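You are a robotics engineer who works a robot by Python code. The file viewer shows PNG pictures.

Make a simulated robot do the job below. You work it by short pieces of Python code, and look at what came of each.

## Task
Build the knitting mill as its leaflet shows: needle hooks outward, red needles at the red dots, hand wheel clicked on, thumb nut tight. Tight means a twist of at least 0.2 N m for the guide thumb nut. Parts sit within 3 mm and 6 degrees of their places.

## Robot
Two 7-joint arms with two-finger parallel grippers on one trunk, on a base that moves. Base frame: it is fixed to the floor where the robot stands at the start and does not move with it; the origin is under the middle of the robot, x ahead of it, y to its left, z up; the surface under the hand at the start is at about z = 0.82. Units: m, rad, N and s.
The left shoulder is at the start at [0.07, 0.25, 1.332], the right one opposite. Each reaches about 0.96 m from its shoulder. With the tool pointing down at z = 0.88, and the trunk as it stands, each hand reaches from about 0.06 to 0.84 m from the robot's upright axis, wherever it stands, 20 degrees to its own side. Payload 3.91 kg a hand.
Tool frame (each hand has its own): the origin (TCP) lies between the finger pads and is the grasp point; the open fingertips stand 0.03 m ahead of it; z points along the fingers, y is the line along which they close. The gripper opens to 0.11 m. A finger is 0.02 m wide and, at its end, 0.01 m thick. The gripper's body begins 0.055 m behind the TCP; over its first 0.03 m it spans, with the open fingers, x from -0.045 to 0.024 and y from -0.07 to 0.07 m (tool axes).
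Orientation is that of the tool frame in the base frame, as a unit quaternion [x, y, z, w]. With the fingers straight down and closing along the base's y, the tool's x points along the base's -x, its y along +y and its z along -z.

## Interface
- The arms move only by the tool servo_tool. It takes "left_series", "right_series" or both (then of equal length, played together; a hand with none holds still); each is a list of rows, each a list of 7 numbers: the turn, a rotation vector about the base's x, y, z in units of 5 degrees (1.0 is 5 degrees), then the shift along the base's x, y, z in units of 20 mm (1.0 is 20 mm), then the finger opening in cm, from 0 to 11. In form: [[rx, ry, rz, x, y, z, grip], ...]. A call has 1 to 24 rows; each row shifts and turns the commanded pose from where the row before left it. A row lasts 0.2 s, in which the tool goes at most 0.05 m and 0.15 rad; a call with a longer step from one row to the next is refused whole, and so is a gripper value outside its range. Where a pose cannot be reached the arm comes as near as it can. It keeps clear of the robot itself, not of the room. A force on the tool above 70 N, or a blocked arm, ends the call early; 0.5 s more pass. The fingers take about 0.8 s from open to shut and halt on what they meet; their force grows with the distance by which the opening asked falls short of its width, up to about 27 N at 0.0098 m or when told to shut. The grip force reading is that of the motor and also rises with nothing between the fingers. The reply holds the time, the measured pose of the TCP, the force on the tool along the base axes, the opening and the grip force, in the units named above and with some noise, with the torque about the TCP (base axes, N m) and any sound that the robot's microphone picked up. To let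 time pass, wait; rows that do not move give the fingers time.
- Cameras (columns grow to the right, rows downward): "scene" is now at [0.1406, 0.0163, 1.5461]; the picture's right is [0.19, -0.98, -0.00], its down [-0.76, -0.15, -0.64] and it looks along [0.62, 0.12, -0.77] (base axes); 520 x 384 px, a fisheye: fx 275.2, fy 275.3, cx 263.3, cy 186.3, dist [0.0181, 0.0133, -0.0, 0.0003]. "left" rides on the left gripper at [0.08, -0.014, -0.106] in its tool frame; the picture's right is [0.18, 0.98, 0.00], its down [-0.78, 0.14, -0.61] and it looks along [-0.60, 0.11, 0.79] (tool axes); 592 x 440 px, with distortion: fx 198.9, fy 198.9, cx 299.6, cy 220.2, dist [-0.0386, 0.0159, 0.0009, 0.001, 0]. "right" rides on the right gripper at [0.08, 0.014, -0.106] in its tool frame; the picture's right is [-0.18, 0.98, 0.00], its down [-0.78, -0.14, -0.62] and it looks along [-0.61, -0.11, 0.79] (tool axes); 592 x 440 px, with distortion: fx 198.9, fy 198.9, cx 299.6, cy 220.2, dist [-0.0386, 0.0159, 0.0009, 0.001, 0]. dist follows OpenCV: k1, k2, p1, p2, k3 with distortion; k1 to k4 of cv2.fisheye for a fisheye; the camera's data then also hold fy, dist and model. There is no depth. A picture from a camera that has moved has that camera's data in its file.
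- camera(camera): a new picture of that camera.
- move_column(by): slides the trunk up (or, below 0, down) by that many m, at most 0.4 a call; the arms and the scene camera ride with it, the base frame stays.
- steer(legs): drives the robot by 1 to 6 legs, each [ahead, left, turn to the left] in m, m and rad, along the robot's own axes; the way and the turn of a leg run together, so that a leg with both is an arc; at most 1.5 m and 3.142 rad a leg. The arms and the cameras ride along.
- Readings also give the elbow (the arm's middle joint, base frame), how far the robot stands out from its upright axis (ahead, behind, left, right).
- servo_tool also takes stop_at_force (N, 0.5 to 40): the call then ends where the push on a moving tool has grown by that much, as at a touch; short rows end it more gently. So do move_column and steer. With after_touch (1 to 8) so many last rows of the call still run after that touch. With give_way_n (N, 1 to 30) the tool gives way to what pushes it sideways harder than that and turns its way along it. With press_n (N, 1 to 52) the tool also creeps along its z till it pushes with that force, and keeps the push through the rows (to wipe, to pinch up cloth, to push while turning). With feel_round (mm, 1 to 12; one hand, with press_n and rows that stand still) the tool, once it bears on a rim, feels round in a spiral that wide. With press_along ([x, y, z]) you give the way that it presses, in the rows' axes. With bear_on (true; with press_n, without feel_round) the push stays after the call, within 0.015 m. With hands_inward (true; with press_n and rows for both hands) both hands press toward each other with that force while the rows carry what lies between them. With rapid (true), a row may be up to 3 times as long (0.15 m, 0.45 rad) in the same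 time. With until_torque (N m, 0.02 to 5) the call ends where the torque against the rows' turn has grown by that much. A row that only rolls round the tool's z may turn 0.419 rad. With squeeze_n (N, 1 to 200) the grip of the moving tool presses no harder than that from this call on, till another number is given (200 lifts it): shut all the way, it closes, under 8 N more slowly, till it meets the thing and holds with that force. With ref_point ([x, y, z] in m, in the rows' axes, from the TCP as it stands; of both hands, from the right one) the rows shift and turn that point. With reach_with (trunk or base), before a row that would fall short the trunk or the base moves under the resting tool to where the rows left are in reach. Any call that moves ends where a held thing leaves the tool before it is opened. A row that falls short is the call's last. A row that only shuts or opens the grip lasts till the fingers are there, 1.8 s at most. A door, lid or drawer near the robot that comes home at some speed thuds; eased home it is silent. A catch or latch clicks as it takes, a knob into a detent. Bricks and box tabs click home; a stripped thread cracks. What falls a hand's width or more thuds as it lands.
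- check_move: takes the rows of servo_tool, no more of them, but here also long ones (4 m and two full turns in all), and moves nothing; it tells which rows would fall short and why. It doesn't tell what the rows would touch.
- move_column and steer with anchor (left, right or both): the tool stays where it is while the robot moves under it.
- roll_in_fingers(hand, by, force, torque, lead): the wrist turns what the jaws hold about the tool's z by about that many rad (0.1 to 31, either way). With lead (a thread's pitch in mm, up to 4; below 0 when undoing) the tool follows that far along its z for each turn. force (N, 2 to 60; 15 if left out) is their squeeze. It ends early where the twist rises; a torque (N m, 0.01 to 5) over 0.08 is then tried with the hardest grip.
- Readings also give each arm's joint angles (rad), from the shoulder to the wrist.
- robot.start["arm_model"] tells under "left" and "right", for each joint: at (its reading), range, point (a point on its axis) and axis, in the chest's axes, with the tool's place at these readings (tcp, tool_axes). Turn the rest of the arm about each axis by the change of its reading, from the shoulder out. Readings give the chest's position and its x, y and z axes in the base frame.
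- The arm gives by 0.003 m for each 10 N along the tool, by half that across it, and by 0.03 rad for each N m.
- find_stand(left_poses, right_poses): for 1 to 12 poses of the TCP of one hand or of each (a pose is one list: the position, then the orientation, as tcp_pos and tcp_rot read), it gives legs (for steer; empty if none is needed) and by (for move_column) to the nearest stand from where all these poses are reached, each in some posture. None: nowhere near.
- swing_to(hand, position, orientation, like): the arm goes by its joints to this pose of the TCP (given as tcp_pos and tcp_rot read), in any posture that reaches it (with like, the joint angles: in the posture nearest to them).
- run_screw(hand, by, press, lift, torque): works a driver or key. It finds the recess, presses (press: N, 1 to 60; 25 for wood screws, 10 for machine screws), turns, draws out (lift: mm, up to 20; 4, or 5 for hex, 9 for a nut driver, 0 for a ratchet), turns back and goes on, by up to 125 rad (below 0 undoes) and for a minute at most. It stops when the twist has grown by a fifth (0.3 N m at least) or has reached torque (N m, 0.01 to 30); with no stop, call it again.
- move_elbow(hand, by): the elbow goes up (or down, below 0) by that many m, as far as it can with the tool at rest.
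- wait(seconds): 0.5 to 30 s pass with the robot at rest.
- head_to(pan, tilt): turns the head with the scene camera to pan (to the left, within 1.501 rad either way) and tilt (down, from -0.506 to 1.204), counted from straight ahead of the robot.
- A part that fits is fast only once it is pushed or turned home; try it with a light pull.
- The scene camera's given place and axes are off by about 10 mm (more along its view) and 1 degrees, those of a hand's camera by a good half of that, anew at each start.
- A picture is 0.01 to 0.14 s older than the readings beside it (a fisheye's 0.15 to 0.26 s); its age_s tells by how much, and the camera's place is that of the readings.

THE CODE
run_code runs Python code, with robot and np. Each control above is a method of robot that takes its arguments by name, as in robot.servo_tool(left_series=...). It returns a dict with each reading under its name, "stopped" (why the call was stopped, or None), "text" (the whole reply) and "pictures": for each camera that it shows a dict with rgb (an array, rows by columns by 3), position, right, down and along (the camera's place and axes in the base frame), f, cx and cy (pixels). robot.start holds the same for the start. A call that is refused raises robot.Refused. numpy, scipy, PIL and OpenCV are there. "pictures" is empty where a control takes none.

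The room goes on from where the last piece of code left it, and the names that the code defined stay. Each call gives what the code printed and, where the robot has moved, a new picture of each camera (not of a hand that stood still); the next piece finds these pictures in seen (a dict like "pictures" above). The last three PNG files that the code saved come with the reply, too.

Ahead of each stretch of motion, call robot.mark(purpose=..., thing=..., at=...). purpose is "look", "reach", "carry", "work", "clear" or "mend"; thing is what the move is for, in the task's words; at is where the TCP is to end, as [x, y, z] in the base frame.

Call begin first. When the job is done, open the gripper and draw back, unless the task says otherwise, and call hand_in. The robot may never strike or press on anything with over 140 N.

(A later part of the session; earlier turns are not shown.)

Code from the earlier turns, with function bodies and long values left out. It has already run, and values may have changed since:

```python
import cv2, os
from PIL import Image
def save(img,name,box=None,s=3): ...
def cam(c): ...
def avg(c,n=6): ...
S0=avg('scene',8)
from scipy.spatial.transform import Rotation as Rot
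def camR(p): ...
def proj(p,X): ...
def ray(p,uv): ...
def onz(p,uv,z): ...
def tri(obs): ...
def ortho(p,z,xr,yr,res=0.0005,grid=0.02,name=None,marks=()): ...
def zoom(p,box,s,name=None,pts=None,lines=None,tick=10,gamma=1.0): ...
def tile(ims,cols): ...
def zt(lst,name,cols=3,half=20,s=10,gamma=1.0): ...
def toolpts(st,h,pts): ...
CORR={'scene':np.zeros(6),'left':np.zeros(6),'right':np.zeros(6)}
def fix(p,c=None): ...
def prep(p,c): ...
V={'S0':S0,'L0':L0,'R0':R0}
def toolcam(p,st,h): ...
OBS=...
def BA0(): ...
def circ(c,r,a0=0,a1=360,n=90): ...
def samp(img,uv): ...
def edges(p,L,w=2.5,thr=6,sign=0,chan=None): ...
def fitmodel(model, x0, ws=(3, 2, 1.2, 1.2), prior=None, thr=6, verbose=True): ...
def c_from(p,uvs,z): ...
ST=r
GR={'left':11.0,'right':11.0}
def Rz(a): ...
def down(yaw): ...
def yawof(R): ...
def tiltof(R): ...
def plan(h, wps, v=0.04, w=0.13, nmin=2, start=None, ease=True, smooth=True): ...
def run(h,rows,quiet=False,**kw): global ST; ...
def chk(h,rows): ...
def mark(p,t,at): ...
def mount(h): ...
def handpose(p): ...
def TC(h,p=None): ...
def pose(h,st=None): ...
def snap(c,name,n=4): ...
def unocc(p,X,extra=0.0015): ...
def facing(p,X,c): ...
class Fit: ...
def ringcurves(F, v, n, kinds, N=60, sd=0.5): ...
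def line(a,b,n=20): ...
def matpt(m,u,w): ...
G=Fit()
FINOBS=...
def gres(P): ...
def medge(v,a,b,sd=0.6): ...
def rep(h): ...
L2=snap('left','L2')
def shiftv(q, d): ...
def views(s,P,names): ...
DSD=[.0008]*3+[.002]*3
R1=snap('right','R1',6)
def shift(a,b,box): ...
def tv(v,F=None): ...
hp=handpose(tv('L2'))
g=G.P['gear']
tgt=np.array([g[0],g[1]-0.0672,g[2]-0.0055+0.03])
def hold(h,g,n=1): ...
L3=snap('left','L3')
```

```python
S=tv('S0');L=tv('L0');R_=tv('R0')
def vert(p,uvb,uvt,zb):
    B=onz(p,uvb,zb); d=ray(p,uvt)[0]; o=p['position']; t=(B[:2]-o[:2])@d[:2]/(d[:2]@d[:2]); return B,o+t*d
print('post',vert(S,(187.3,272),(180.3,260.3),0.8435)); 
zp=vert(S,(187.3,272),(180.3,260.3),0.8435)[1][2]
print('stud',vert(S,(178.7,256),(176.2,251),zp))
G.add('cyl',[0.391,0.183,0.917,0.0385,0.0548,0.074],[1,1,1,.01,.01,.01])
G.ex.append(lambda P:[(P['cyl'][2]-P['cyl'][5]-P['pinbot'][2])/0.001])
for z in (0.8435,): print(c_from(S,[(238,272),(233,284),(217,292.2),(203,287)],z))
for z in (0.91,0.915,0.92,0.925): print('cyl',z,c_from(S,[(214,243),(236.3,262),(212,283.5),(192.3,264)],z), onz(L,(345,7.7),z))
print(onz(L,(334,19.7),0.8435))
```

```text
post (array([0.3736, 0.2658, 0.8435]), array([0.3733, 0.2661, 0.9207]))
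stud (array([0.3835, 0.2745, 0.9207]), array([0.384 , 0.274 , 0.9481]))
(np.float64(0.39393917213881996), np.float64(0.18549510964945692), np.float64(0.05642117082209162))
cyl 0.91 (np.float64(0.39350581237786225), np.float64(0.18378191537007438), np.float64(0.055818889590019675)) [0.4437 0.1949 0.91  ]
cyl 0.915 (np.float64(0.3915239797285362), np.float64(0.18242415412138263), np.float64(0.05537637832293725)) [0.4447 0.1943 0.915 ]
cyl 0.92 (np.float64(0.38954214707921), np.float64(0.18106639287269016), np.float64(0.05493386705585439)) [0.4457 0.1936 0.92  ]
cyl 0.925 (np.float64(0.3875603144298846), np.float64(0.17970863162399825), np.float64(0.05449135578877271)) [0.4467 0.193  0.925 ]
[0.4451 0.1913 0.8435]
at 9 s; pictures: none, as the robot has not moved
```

```python
def rel(h,steps,**kw):
    # steps: list of (cumulative shift, cumulative rotvec deg or None, grip)
    p,R=pose(h)
    return plan(h,[(p+np.array(d,float),R if a is None else Rot.from_rotvec(np.radians(a)).as_matrix()@R,g) for d,a,g in steps],start=(p,R),**kw)
mark('carry','ring gear',(0.392,0.116,0.945))
run('left',rel('left',[((0,0,0.035),None,None)],v=0.015))
L4=snap('left','L4')
def tcam(v):
    q=fix(TC(V[v]['cam'],V[v])); q['open']=V[v]['open']; return q
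def hcirc(x,r,dz=0,n=80):
    R=Rot.from_rotvec([x[3],x[4],0]).as_matrix(); return circ((0,0,dz),r,n=n)@R.T+x[:3]
def heldring(v,x0,rin=0.0555,rout=None,th=None,name=None,ws=(4,2.5,1.5,1.2),useall=True):
    V['_t']=TC(V[v]['cam'],V[v]); F=Fit(); F.add('x',x0,[1]*3+[.2,.2])
    def fc(p,X,P):
        x=P['x']; ax=Rot.from_rotvec([x[3],x[4],0]).as_matrix()[:,2]; n=X-x[:3]; n-=np.outer(n@ax,ax); n/=np.linalg.norm(n,axis=1)[:,None]; d=p['position']-X; return (n*d).sum(1)/np.linalg.norm(d,axis=1)
    F.cv.append(dict(v='_t',f=lambda P:hcirc(P['x'],rin),n='it',**({} if useall else dict(m=lambda p,X,P:fc(p,X,P)>0))))
    if rout: F.cv.append(dict(v='_t',f=lambda P:hcirc(P['x'],rout),n='ot',**({} if useall else dict(m=lambda p,X,P:fc(p,X,P)<0))))
    if th:
        F.cv.append(dict(v='_t',f=lambda P:hcirc(P['x'],rin,th),n='ib',m=lambda p,X,P:fc(p,X,P)<-0.15))
        if rout: F.cv.append(dict(v='_t',f=lambda P:hcirc(P['x'],rout,th),n='ob',m=lambda p,X,P:fc(p,X,P)>0.15))
    F.solve(ws=ws); print('tilt deg',np.degrees(F.P['x'][3:]))
    if name: F.draw('_t',(100,20,560,320),3,name,gamma=0.8)
    return F.P['x']
x3=heldring('L3',[0,0.0672,0.0245,0,0],th=0.01)
x4=heldring('L4',x3,th=0.01,name='a.png')
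```

```text
left p [0.5564 0.3411 0.9082] yaw -0.12 tilt [-0.16  0.03] F [-0.1, 0.2, 0.7] M [0.05, 0.01, 0.03] open 0.0 gf 19.2 stop stopped in row 4 (left hand): the held thing left the tool; the commanded pose is now the measured one t 10.4
   > left joints allow a turn about the tool's z of: [0.524, -6.109]
   > stopped in row 4 (left hand): the held thing left the tool; the commanded pose is now the measured one
x [ 0.      0.0653  0.0248 -0.0012 -0.0001] +- [0.12 0.34 0.47 4.13 3.54]
[('_t', 'it', 56, -0.02, 0.12), ('_t', 'ib', 28, 0.03, 0.22)]
tilt deg [-0.0681 -0.0049]
x [0.0013 0.0633 0.023  0.0183 0.0545] +- [0.28 0.57 0.79 8.03 8.06]
[('_t', 'it', 16, 0.11, 0.47), ('_t', 'ib', 13, -0.13, 0.58)]
tilt deg [1.0505 3.1223]
at 10 s; pictures: scene, left, a.png
```

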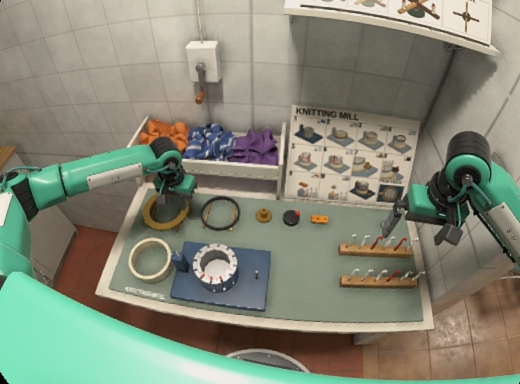

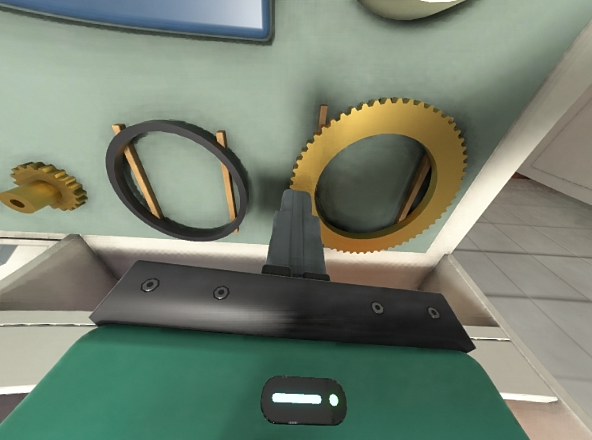

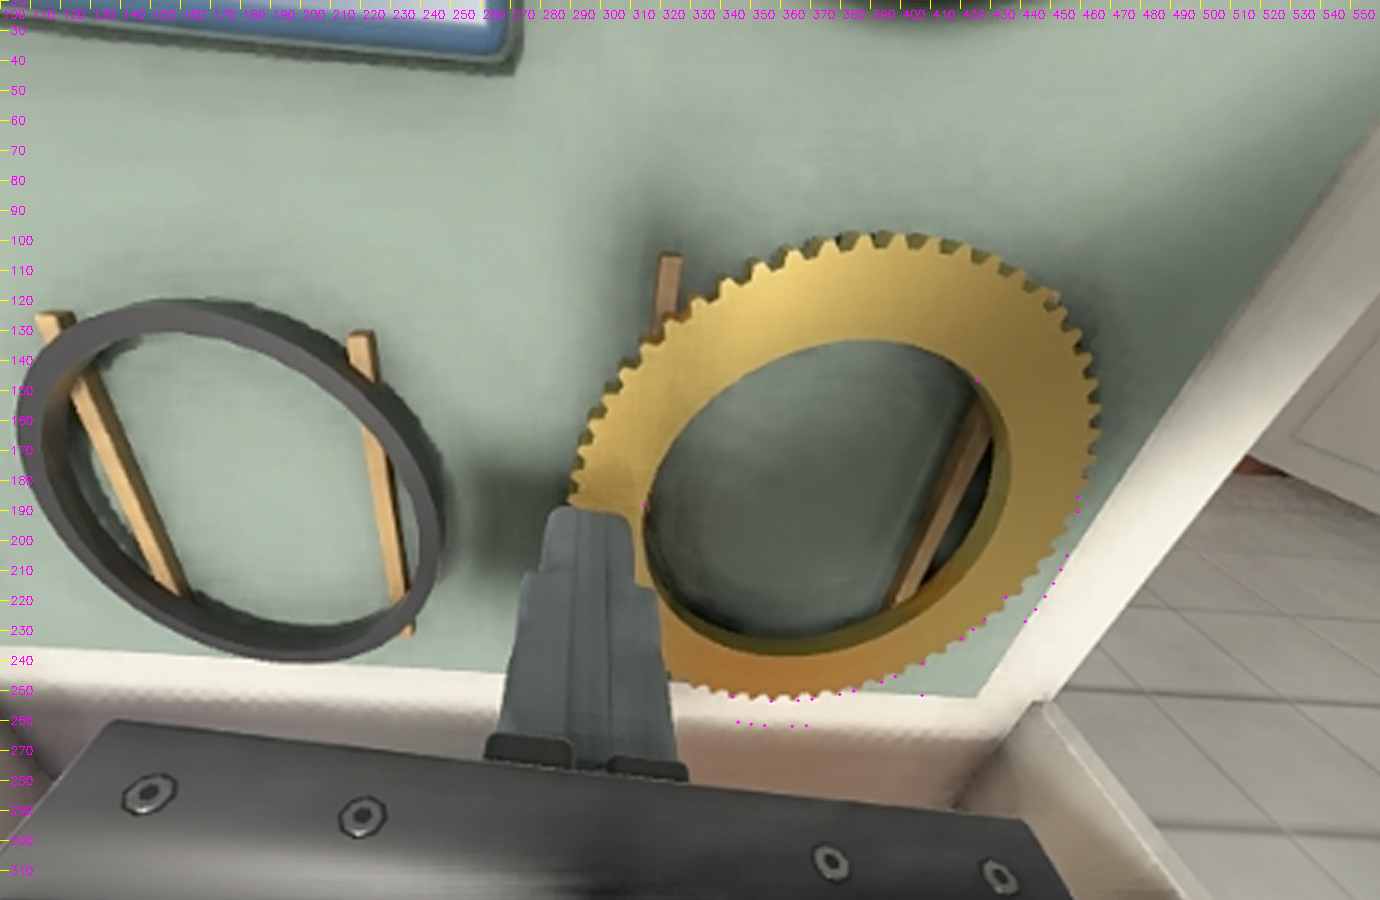

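```python
GR['left']=0.0
def plane_view(p,o,ex,ey,xr,yr,res,name=None,grid=0.005,gamma=0.8):
    a=np.arange(xr[0],xr[1],res);b=np.arange(yr[0],yr[1],res);A,B=np.meshgrid(a,b)
    X=np.array(o,float)+A[...,None]*np.array(ex,float)+B[...,None]*np.array(ey,float)
    uv=proj(p,X).astype(np.float32); im=cv2.remap(p['rgb'],uv[...,0],uv[...,1],cv2.INTER_CUBIC); im=(255*(im/255.)**gamma).astype(np.uint8)
    if grid:
        ov=im.copy()
        for x in np.arange(np.ceil(xr[0]/grid-1e-9)*grid,xr[1],grid):
            c=int(round((x-xr[0])/res)); cv2.line(ov,(c,0),(c,im.shape[0]),(0,255,255),1)
            for I in(im,ov): cv2.putText(I,'%.0f'%(x*1000),(c+2,12),0,0.4,(255,0,255),1)
        for y in np.arange(np.ceil(yr[0]/grid-1e-9)*grid,yr[1],grid):
            r=int(round((y-yr[0])/res)); cv2.line(ov,(0,r),(im.shape[1],r),(0,255,255),1)
            for I in(im,ov): cv2.putText(I,'%.0f'%(y*1000),(2,r-2),0,0.4,(255,0,255),1)
        im=cv2.addWeighted(im,0.75,ov,0.25,0)
    if name: Image.fromarray(im).save(name)
    return im
plane_view(tcam('L4'),(0.0092,0,0),(0,1,0),(0,0,1),(-0.03,0.03),(-0.05,0.04),0.0001,'a.png')
plane_view(tcam('L0'),(0,-0.0555,0),(1,0,0),(0,0,1),(-0.03,0.03),(-0.05,0.04),0.0001,'b.png')
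G.add('d_L4',np.zeros(6),DSD); G.add('gear4',[0.558,0.413,0.844,0.0555,0.08,0.01],[1,1,1,1,.01,.01])
L4=fix(V['L4']); print(c_from(L4,[(387,133),(437,177),(360,238),(315,195),(335,152)],0.8442))
```

```text
(np.float64(0.5578634946983841), np.float64(0.41464219012250625), np.float64(0.05530984461730413))
at 10 s; pictures: a.png, b.png
```

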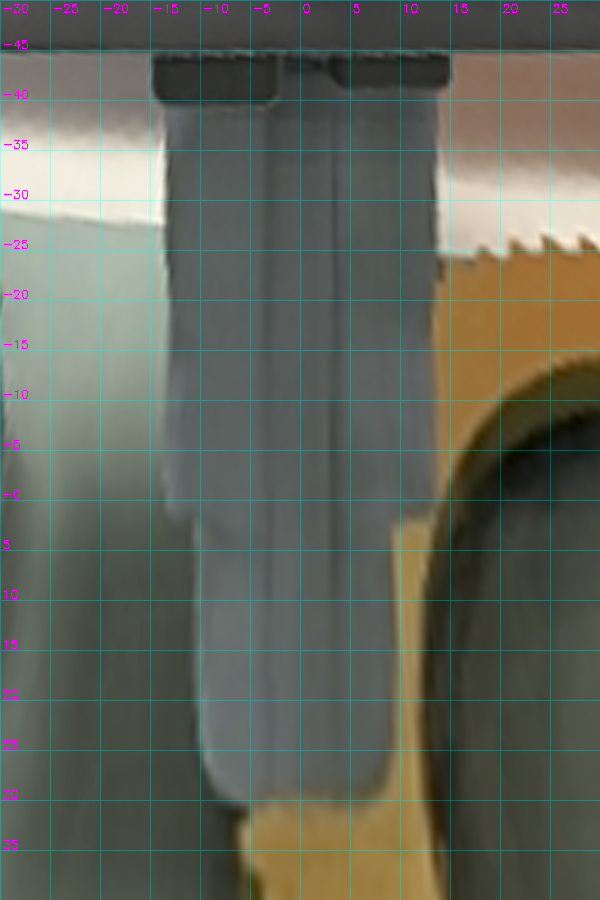

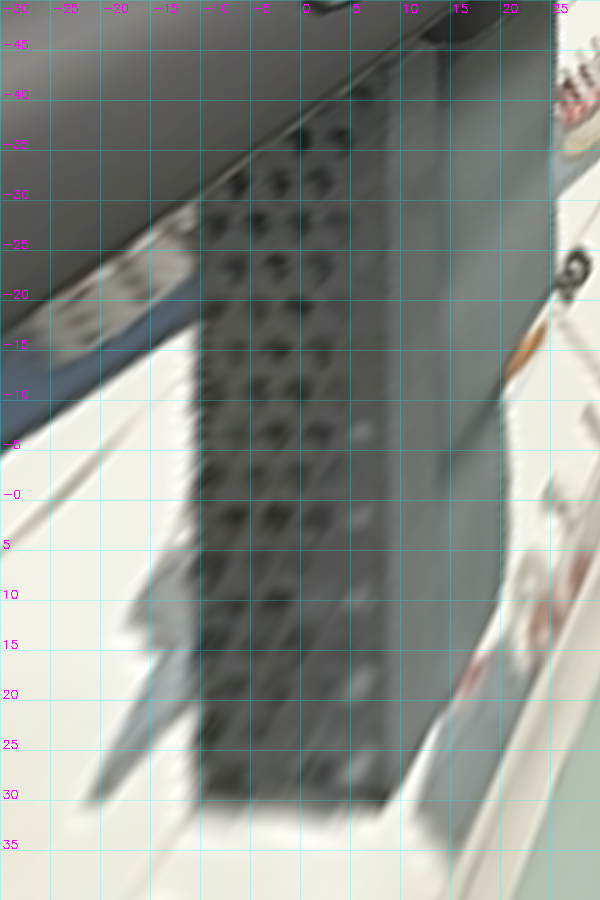

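```python
G.P['gear4'][:3]=[0.5579,0.4146,0.8442]
G.ex.append(lambda P:[(P['gear4'][2]-P['gear'][2])/0.0002,(P['gear4'][3]-P['gear'][3])/0.00005])
ringcurves(G,'L4','gear4',['ita','ib']); ringcurves(G,'L4','blk',['it','ot'],sd=0.6); medge('L4',(1,0),(1,.97));medge('L4',(.9,1),(-.4,1))
G.solve(ws=(2.5,1.5,1.2),show=False)
for k in CORR: CORR[k]=G.P['c_'+k].copy()
hp=handpose(tv('L4')); g=G.P['gear4']; print(hp[0],yawof(hp[1]),tiltof(hp[1]),g,G.P['d_L4'])
tgt=np.array([g[0],g[1],g[2]-0.0075+0.03])
mark('mend','ring gear',tgt)
run('left',plan('left',[(tgt+[0,-0.02,0.036],down(0),7.0),(tgt+[0,0,0.022],None,7.8),(tgt+[0,0,0.012],None,7.8)],v=0.025,start=hp))
L5=snap('left','L5')
x5=heldring('L5',[0,0,0.0345,0,0],th=0.01,name='a.png')
```

```text
[0.556  0.3417 0.9081] -0.1079177010504987 [-0.1092  0.0393 -0.    ] [0.5583 0.4154 0.8445 0.0555 0.08   0.0099] [-0.0004  0.0006 -0.0002  0.0009  0.0002  0.0002]
left p [0.5585 0.4165 0.8776] yaw -0.12 tilt [-0.06 -0.06] F [0.3, 0.1, -0.2] M [0.01, 0.0, -0.04] open 0.0781 gf 0.0 stop None t 12.0
   > left joints allow a turn about the tool's z of: [0.349, -6.109]
x [ 0.     -0.0003  0.0333  0.0003 -0.0029] +- [0.07 0.09 0.22 3.84 3.66]
[('_t', 'it', 61, -0.02, 0.12), ('_t', 'ib', 29, 0.05, 0.16)]
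tilt deg [ 0.0184 -0.1666]
at 12 s; pictures: scene, left, a.png
```

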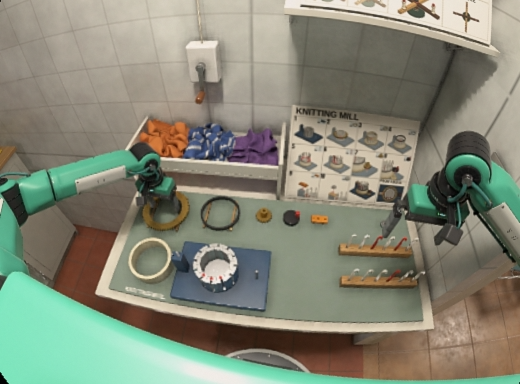

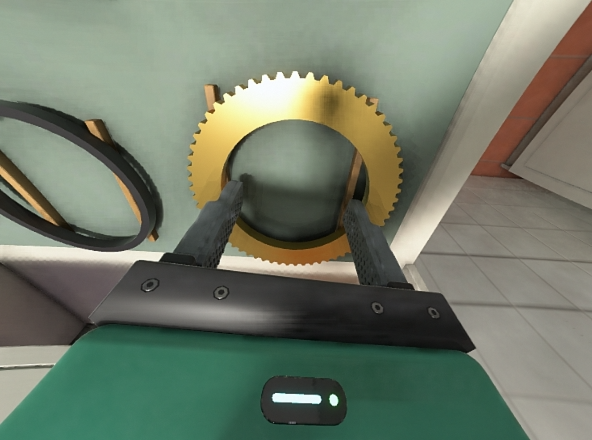

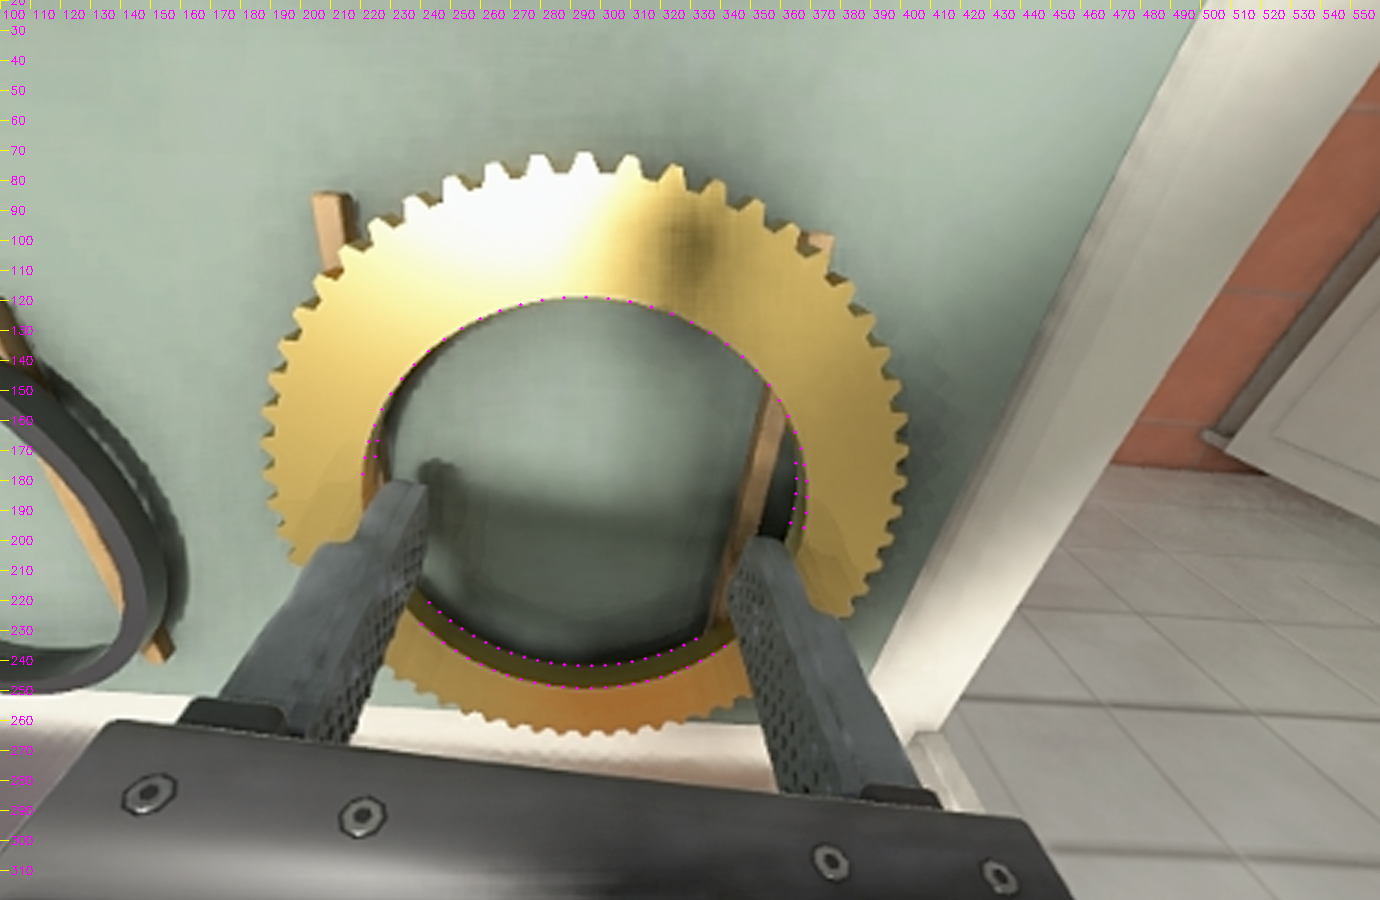

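```python
run('left',rel('left',[((0,0,-0.0112),None,8.2)],v=0.01)+hold('left',10.0,3))
L6=snap('left','L6'); x6=heldring('L6',[0,0,0.022,0,0],th=0.01)
if ST['left_opening']<0.097:
    mark('carry','ring gear',(0.392,0.183,0.945))
    run('left',rel('left',[((0,0,0.014),None,None)],v=0.006)+hold('left',10.0,3))
    L7=snap('left','L7'); x7=heldring('L7',x6,th=0.01,name='a.png')
```

```text
left p [0.5593 0.4164 0.8679] yaw -0.30 tilt [-0.06 -0.32] F [-0.35, 1.0, 2.72] M [-0.08, 0.04, -0.05] open 0.0925 gf 0.0 stop None t 18.1
   > left joints allow a turn about the tool's z of: [0.349, -5.76]
x [ 0.0001  0.0001  0.0233 -0.0018  0.0038] +- [0.07 0.09 0.19 3.14 3.27]
[('_t', 'it', 65, -0.01, 0.14), ('_t', 'ib', 32, 0.03, 0.21)]
tilt deg [-0.1051  0.22  ]
left p [0.5592 0.4167 0.8777] yaw -0.08 tilt [-0.05 -0.29] F [0.11, 0.13, -7.59] M [0.0, 0.01, -0.01] open 0.0925 gf 0.2 stop None t 21.7
   > left joints allow a turn about the tool's z of: [0.349, -6.109]
x [ 0.      0.      0.0233 -0.0023  0.0038] +- [0.07 0.09 0.18 3.01 3.2 ]
[('_t', 'it', 65, -0.0, 0.15), ('_t', 'ib', 35, 0.0, 0.12)]
tilt deg [-0.1318  0.2156]
at 23 s; pictures: scene, left, a.png
```

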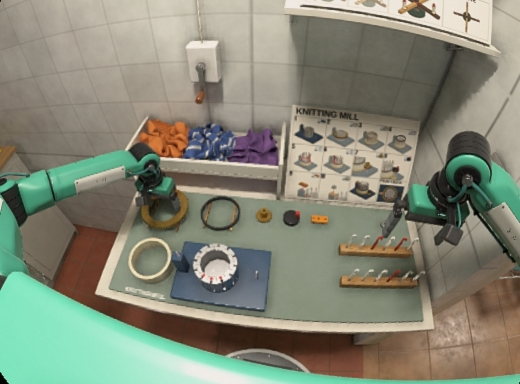

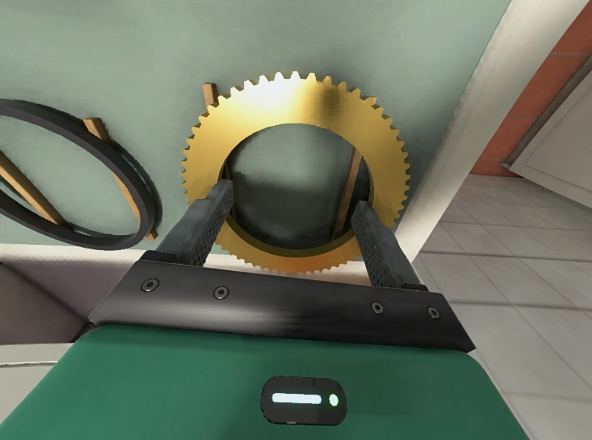

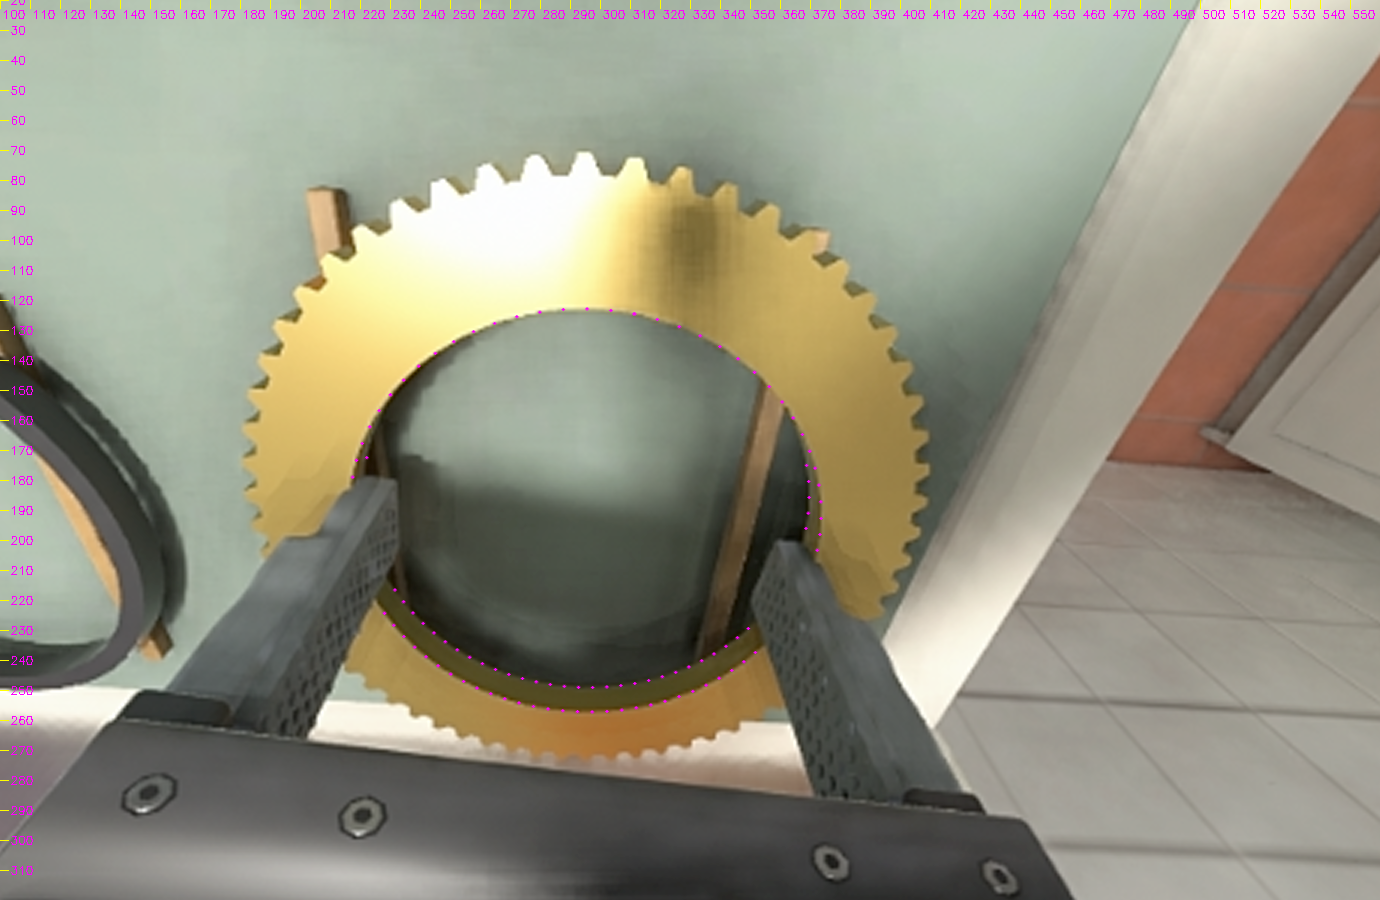

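```python
def curve(h,pts,R=None,g=None,v=0.035,start=None,w=0.13,it=2,rspan=(0.0,1.0),gspan=(0.0,1.0)):
    # corner-cut path through pts; turn and grip are spread over the given shares of the way
    p0,R0_=start or pose(h); Q=np.array([p0]+[np.array(p,float) for p in pts])
    for _ in range(it):
        N=[Q[0]]
        for i in range(len(Q)-1):
            a,b=Q[i],Q[i+1]; L_=np.linalg.norm(b-a); c=min(0.25,0.03/max(L_,1e-6))
            if i>0: N.append(a+c*(b-a))
            if i<len(Q)-2: N.append(b-c*(b-a))
        N.append(Q[-1]); Q=np.array(N)
    d=np.r_[0,np.cumsum(np.linalg.norm(np.diff(Q,axis=0),axis=1))]; d/=max(d[-1],1e-9)
    us=np.unique(np.round(np.r_[d,np.linspace(0,1,13),rspan,gspan],6)); Q=np.stack([np.interp(us,d,Q[:,k]) for k in range(3)],-1)
    g0=GR[h]; g=g0 if g is None else g
    if R is None: R=R0_
    if isinstance(R,tuple): # (R, extra yaw in degrees taken the long way)
        dy=R[1]; Rr=Rot.from_matrix(R[0]@(Rz(dy)@R0_).T).as_rotvec(); RR=lambda a:Rot.from_rotvec(a*Rr).as_matrix()@Rz(a*dy)@R0_
    else:
        Rr=Rot.from_matrix(R@R0_.T).as_rotvec(); RR=lambda a:Rot.from_rotvec(a*Rr).as_matrix()@R0_
    fr=lambda u,s:float(np.clip((u-s[0])/(s[1]-s[0]),0,1))
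    return plan(h,[(q,RR(fr(u,rspan)),g0+(g-g0)*fr(u,gspan)) for q,u in zip(Q[1:],us[1:])],v=v,w=w,start=(p0,R0_))
p,R=pose('left')
rows=curve('left',[(p[0],p[1],0.96),(0.51,0.31,1.005),(0.392,0.183,1.005),(0.392,0.183,0.987)],down(0),v=0.03); print(len(rows)); chk('left',rows)
run('left',rows)
L8=snap('left','L8'); S8=snap('scene','S8'); x8=heldring('L8',x7,th=0.01)
zoom(L8,(150,40,450,290),5,'a.png',lines=[circ((0.392,0.183,0.914),0.0549)]);
```

```text
15
every row is in reach
left p [0.391  0.1811 0.9904] yaw 0.05 tilt [0.05 0.16] F [0.3, 0.1, -8.1] M [0.0, -0.01, -0.01] open 0.0925 gf 0.0 stop None t 29.9
   > left joints allow a turn about the tool's z of: [1.222, -5.061]
x [ 0.     -0.      0.0232 -0.0022  0.0054] +- [0.08 0.09 0.19 3.09 3.57]
[('_t', 'it', 61, -0.05, 0.21), ('_t', 'ib', 33, 0.07, 0.23)]
tilt deg [-0.128   0.3083]
at 33 s; pictures: scene, left, a.png
```

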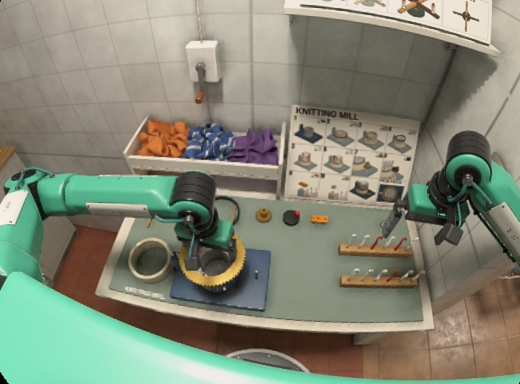

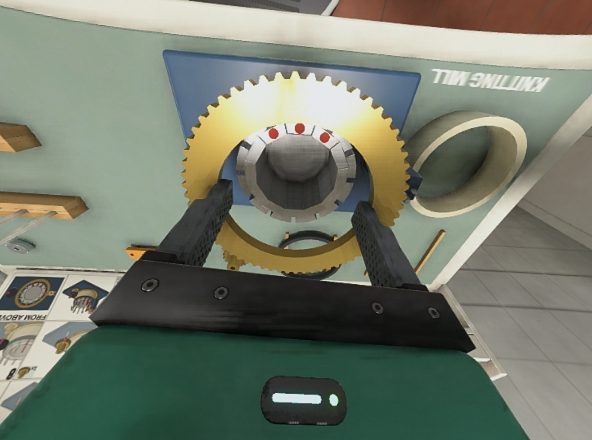

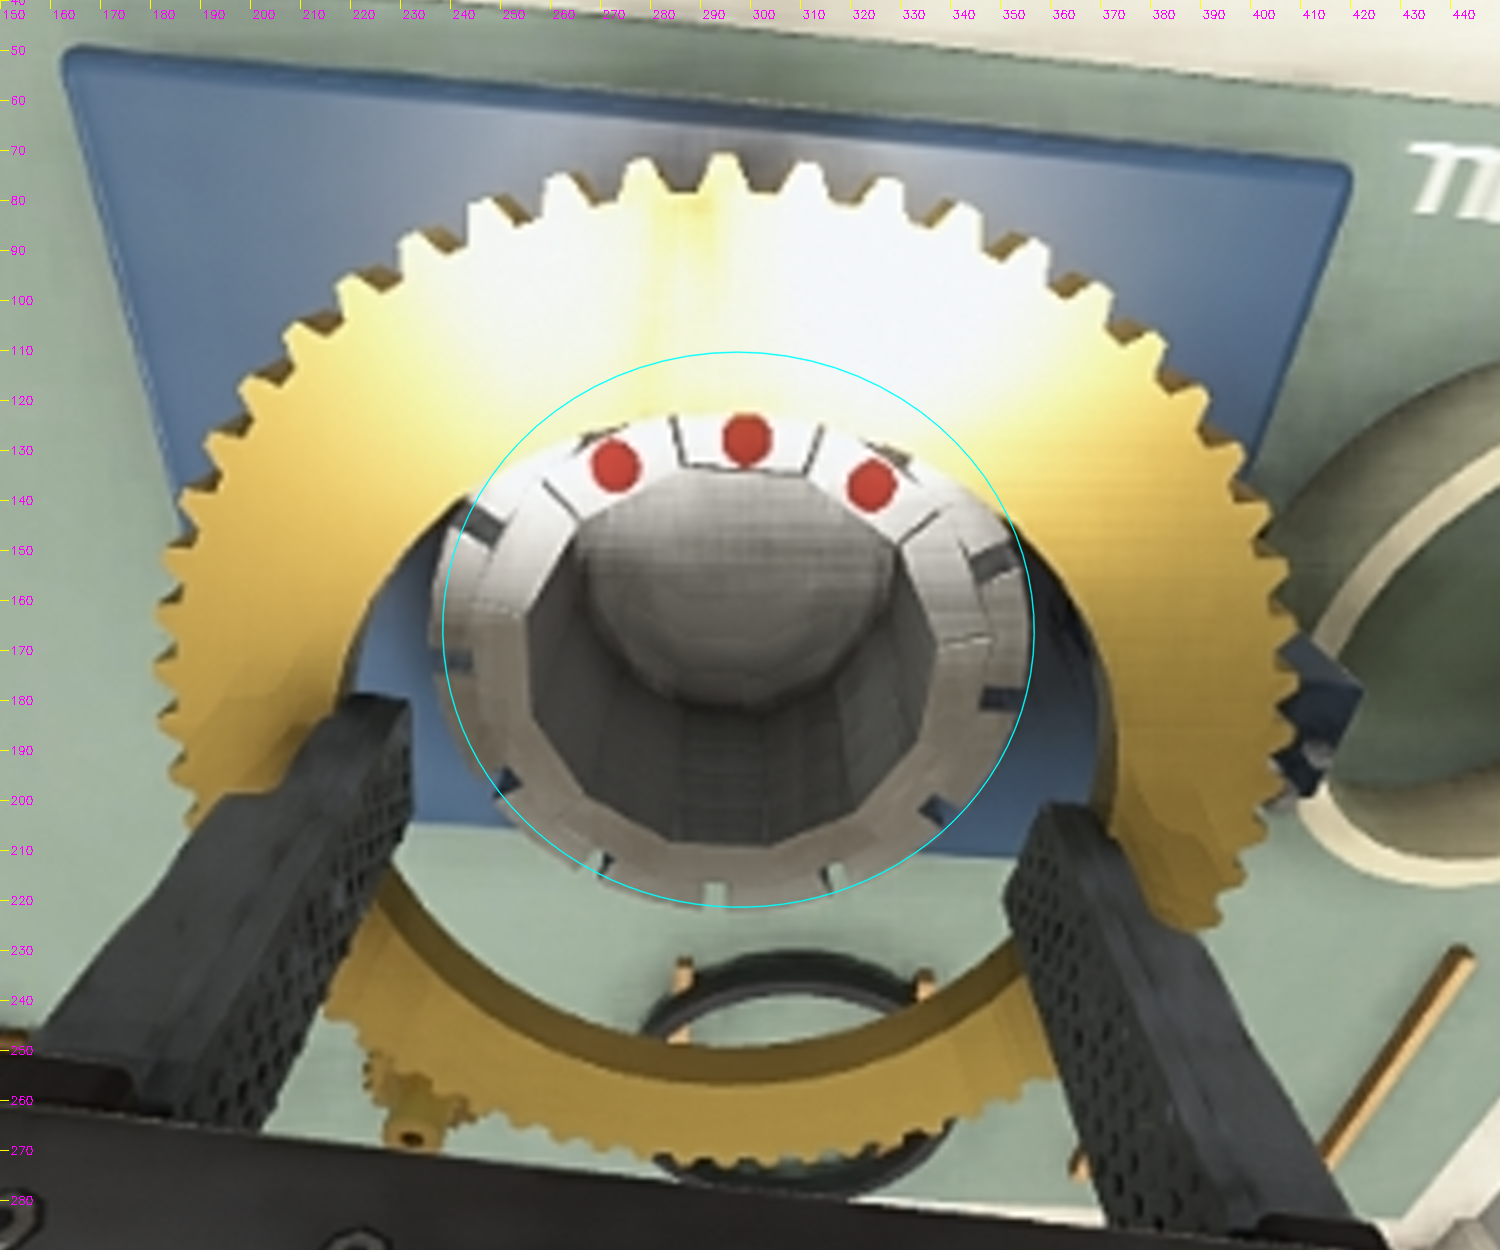

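```python
def redc(p,uv,rad=7):
    u,v=int(round(uv[0])),int(round(uv[1])); I=p['rgb'][v-rad:v+rad+1,u-rad:u+rad+1].astype(float); w=I[...,0]-I[...,1]; w=np.clip((w/w.max()-0.25)/0.5,0,1)
    Y,X=np.mgrid[v-rad:v+rad+1,u-rad:u+rad+1]; return np.array([(w*X).sum(),(w*Y).sum()])/w.sum()
DOTS={'L8':[redc(L8,u) for u in[(324.2,137),(299.3,127.7),(273,133)]],'S0':[redc(S0,u,3) for u in[(202.8,274.8),(210.7,278),(219.9,277)]]}
print(DOTS); print([np.degrees(np.arctan2(*(onz(L8,u,0.914)[1::-1]-[0.1815,0.392]))) for u in DOTS['L8']],[np.linalg.norm(onz(L8,u,0.914)[:2]-[0.392,0.1815]) for u in DOTS['L8']])
G.add('cy2',[np.radians(-3.5),0.0415,0.037]) # slot angle, dot radius, apothem
G.P['cyl'][:3]=[0.3925,0.1815,0.914]; G.add('d_L8',np.zeros(6),DSD)
def cpt(P,r,a,t=0.0,dz=0.0):
    a=P['cy2'][0]+np.radians(a); return P['cyl'][:3]+np.array([r*np.cos(a)-t*np.sin(a),r*np.sin(a)+t*np.cos(a),dz])
def dotres(P):
    F=G.views(P,DOTS.keys()); return np.concatenate([((proj(F[v],[cpt(P,P['cy2'][1],a,0,0.0002) for a in(150,180,210)])-DOTS[v])/(0.2 if v[0]!='S' else 0.4)).ravel() for v in DOTS])
G.ex.append(dotres)
def cylcurves(F,v,outer,inner,sd=0.5):
    if outer: F.cv.append(dict(v=v,n='cylo',sd=sd,f=lambda P:np.array([cpt(P,P['cyl'][4],30*k+a) for k in outer for a in(7,11,15,19,23)])))
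    for k in inner: F.cv.append(dict(v=v,n='cyli%d'%k,sd=sd,f=lambda P,k=k:np.array([cpt(P,P['cy2'][2],30*k,t) for t in(-.006,-.003,0,.003,.006)])))
G.solve(ws=(1.2,),show=False)
print(G.P['cyl'],G.P['cy2'])
cylcurves(G,'L8',list(range(-4,4)),range(12)); cylcurves(G,'S0',list(range(12)),[],1.2)
ringcurves(G,'L8','slv',['ita','ota'],sd=0.6)
G.solve(ws=(2.5,1.5,1.2),show=False)
for n in('c_left','fin','cyl','cy2','slv','d_L8','mat'): print(n,G.P[n],np.round(G.sd[n]*1000,2))
G.draw('L8',(200,80,560,260),4,'a.png');
```

```text
{'L8': [array([324.2848, 137.1028]), array([299.2467, 127.8844]), array([272.916 , 133.1346])], 'S0': [array([202.8701, 274.7693]), array([210.6873, 278.1027]), array([219.8549, 277.0964])]}
[np.float64(155.43462144232322), np.float64(-173.92462967966625), np.float64(-143.34099278811715)] [np.float64(0.04201288937414972), np.float64(0.04186752387496926), np.float64(0.04213632370313714)]
[0.391  0.1814 0.9176 0.0385 0.0548 0.0732] [0.1045 0.0419 0.0686]
c_left [ 0.0035 -0.0049  0.0084 -0.0013 -0.0017  0.0016] [0.24 0.41 1.14 1.5  1.55 1.28]
fin [0.0091 0.0299 0.0006] [0.24 0.4  0.33]
cyl [0.3914 0.1813 0.917  0.0385 0.0546 0.0723] [ 1.15  0.64  2.16 10.    0.53  2.87]
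cy2 [0.1034 0.042  0.0695] [3.85 0.44 0.74]
slv [0.377  0.3809 0.8666 0.0556 0.0641 0.04  ] [ 0.82  0.8   1.42  0.21  0.23 10.  ]
d_L8 [ 0.      0.0001 -0.0003 -0.0015 -0.0007 -0.0004] [0.59 0.62 0.71 1.9  1.81 1.79]
mat [0.4952 0.0613 0.8253 0.1013 0.19   0.4502] [0.88 0.7  1.41 1.77 0.58 1.  ]
at 33 s; pictures: a.png
```

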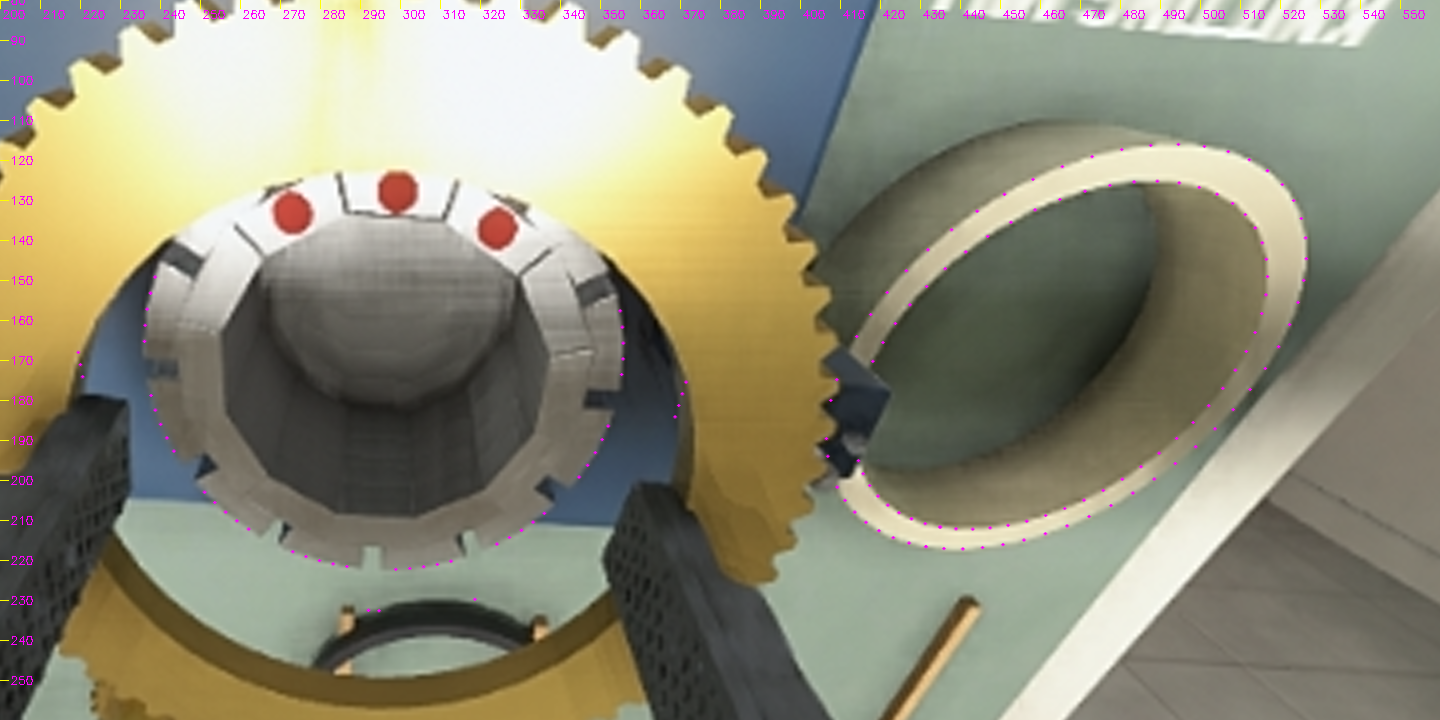

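```python
G.P['cy2'][2]=0.0378
G.cv.append(dict(v='L0',n='cylo',sd=0.4,f=lambda P:np.array([cpt(P,P['cyl'][4],a) for a in list(np.arange(-22,-4,2))+list(np.arange(5,22,2))])))
G.solve(ws=(2.5,1.5,1.2),show=False)
for n in('c_left','fin','cyl','cy2','slv','d_L8','mat'): print(n,G.P[n],np.round(G.sd[n]*1000,2))
a=G.draw('L8',(225,110,365,230),6,None); b=G.draw('L0',(300,0,375,30),11,None)
Image.fromarray(tile([a,b],1)).save('a.png')
print(handpose(tv('L8'))[0])
```

```text
c_left [ 0.0035 -0.0049  0.0084 -0.0013 -0.0015  0.0016] [0.24 0.41 1.14 1.5  1.54 1.28]
fin [0.0091 0.0299 0.0006] [0.24 0.4  0.32]
cyl [0.3915 0.1815 0.9165 0.0385 0.0547 0.0721] [ 0.74  0.57  1.35 10.    0.21  2.2 ]
cy2 [0.1029 0.042  0.0371] [3.49 0.19 0.15]
slv [0.377  0.3809 0.8666 0.0555 0.0641 0.04  ] [ 0.82  0.8   1.43  0.19  0.21 10.  ]
d_L8 [ 0.0001  0.0003 -0.0005 -0.0017 -0.0008 -0.0004] [0.57 0.58 0.72 1.91 1.85 1.77]
mat [0.4952 0.0612 0.8253 0.1014 0.19   0.4502] [0.88 0.7  1.41 1.77 0.58 0.99]
[0.3912 0.1816 0.99  ]
at 33 s; pictures: a.png
```

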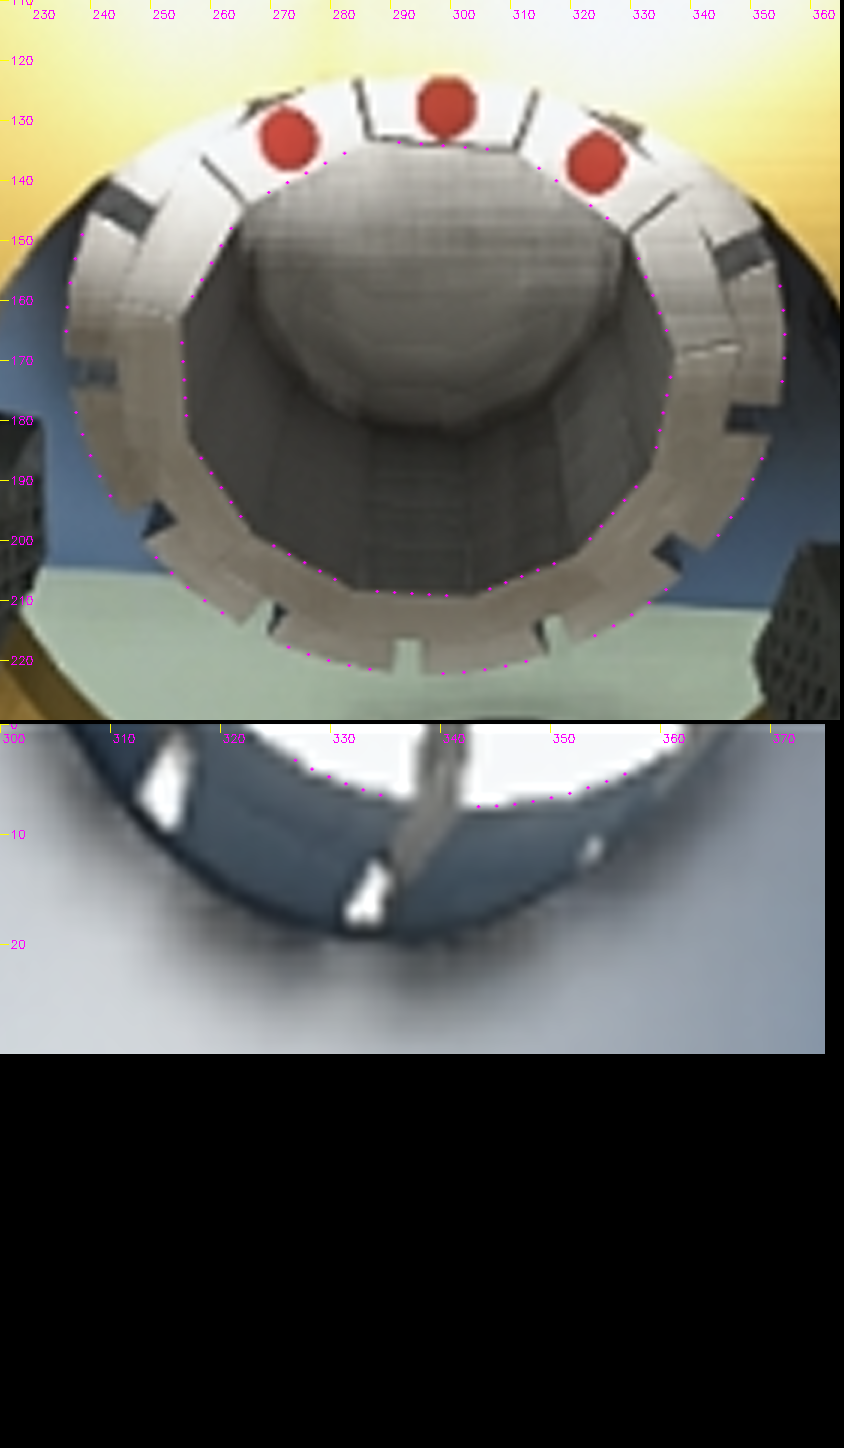

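```python
for k in CORR: CORR[k]=G.P['c_'+k].copy()
def locate(v,outer=range(-4,4),inner=range(12),dots=True,name=None,ws=(2.5,1.5,1.2),extra=None,rsd=0.0012,show=True):
    # find the hand's true pose from the known cylinder
    F=Fit()
    for n in('cyl','cy2'): F.add(n,G.P[n]); F.fixed.add(n)
    F.add('d_'+v,np.zeros(6),[.003]*3+[rsd,rsd,.004]); cylcurves(F,v,list(outer),inner)
    if extra: extra(F)
    if dots:
        p=fix(V[v]); X=np.array([cpt(G.P,G.P['cy2'][1],a,0,0.0002) for a in(150,180,210)]); ok=unocc(p,X,0.004)
        if dots is not True: ok&=np.array(dots,bool)
        X=X[ok]; D=[redc(p,u,9) for u in proj(p,X)]
        if len(X): F.ex.append(lambda P:((proj(F.views(P,[v])[v],X)-D)/0.25).ravel())
    F.solve(ws=ws,show=False); q=F.views(F.P,[v])[v]; hp=handpose(q)
    if show: print(v,'hand',hp[0],'yaw %.2f'%yawof(hp[1]),np.round(tiltof(hp[1])[:2],2),'d mm',np.round(F.P['d_'+v]*1000,1),'rms %.2f'%np.sqrt(np.mean(F.sol.fun**2)),len(F.sol.fun))
    if name:
        c=proj(q,G.P['cyl'][:3]); F.draw(v,(int(c[0])-110,int(c[1])-100,int(c[0])+110,int(c[1])+90),5,name)
    return hp,q
hp=handpose(tv('L8')); C=G.P['cyl']
run('left',plan('left',[((C[0],C[1],C[2]+0.0333+0.005),down(0),None)],v=0.012,start=hp))
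L9=snap('left','L9'); x9=heldring('L9',x8,th=0.01,useall=False)
hp,q=locate('L9',name='a.png',dots=False,inner=range(-4,5))
```

```text
left p [0.3926 0.1829 0.9532] yaw 0.05 tilt [0.04 0.05] F [-0.1, -0.5, -7.3] M [0.0, -0.04, 0.02] open 0.0925 gf 0.1 stop None t 36.3
   > left joints allow a turn about the tool's z of: [1.396, -5.061]
x [0.0001 0.     0.0231 0.0008 0.0061] +- [0.11 0.14 0.32 4.09 4.95]
[('_t', 'it', 17, -0.04, 0.29), ('_t', 'ib', 33, -0.03, 0.3)]
tilt deg [0.0447 0.3475]
L9 hand [0.3911 0.1816 0.9542] yaw 0.04 [0.01 0.03] d mm [-1.6 -1.3  0.7 -0.1 -0.1  0. ] rms 0.29 80
at 38 s; pictures: scene, left, a.png
```

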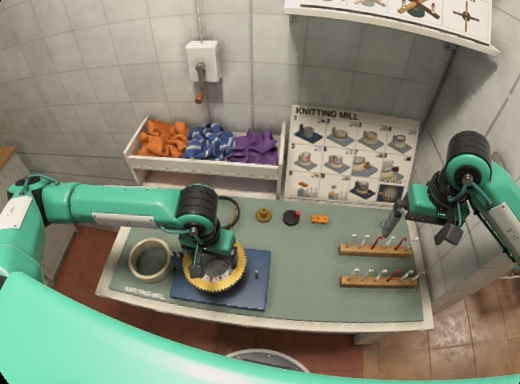

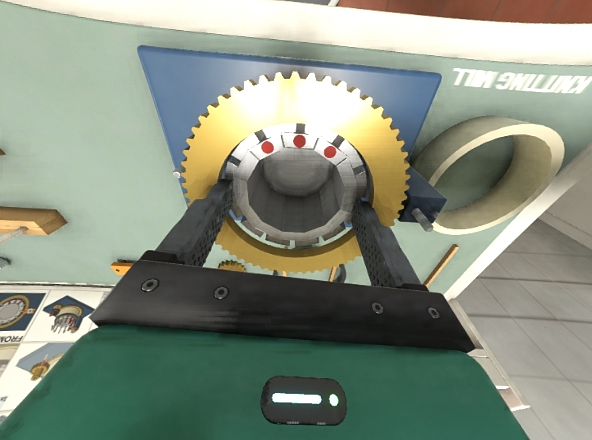

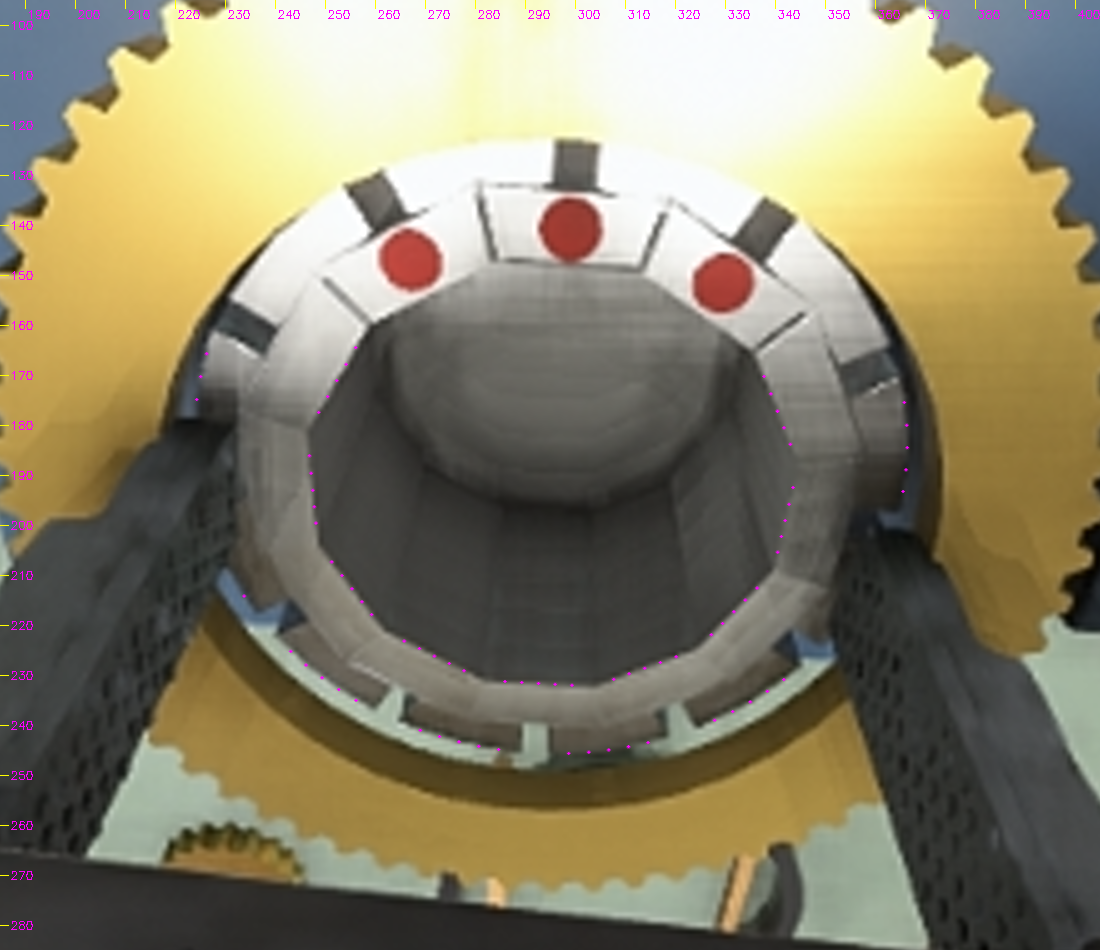

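```python
def row(d=(0,0,0),g=None,a=(0,0,0),h='left'): return [float(x) for x in np.r_[np.array(a)/5,np.array(d)/0.02,GR[h] if g is None else g]]
rows=[row((0.0004,-0.0001,-0.0015))]+[row((0,0,-0.0015))]*5
run('left',rows,stop_at_force=3.0)
L10=snap('left','L10'); x10=heldring('L10',x8,th=0.01,useall=False)
hp,q=locate('L10',name='a.png',dots=True,inner=range(-4,5),outer=[])
```

```text
left p [0.3918 0.182  0.9482] yaw 0.03 tilt [-0.06 -0.03] F [-1.5, 1.2, 1.1] M [0.06, 0.02, 0.02] open 0.0925 gf 0.1 stop None t 41.5
   > left joints allow a turn about the tool's z of: [1.396, -5.236]
x [-0.0006  0.0001  0.0251 -0.0014 -0.0223] +- [0.12 0.18 0.37 4.93 5.46]
[('_t', 'it', 21, -0.08, 0.44), ('_t', 'ib', 34, 0.02, 0.21)]
tilt deg [-0.0817 -1.2776]
L10 hand [0.3917 0.1815 0.9487] yaw -0.02 [-0.06 -0.02] d mm [-0.2 -0.5  0.5  0.1  0.1 -0.9] rms 0.26 57
at 43 s; pictures: scene, left, a.png
```

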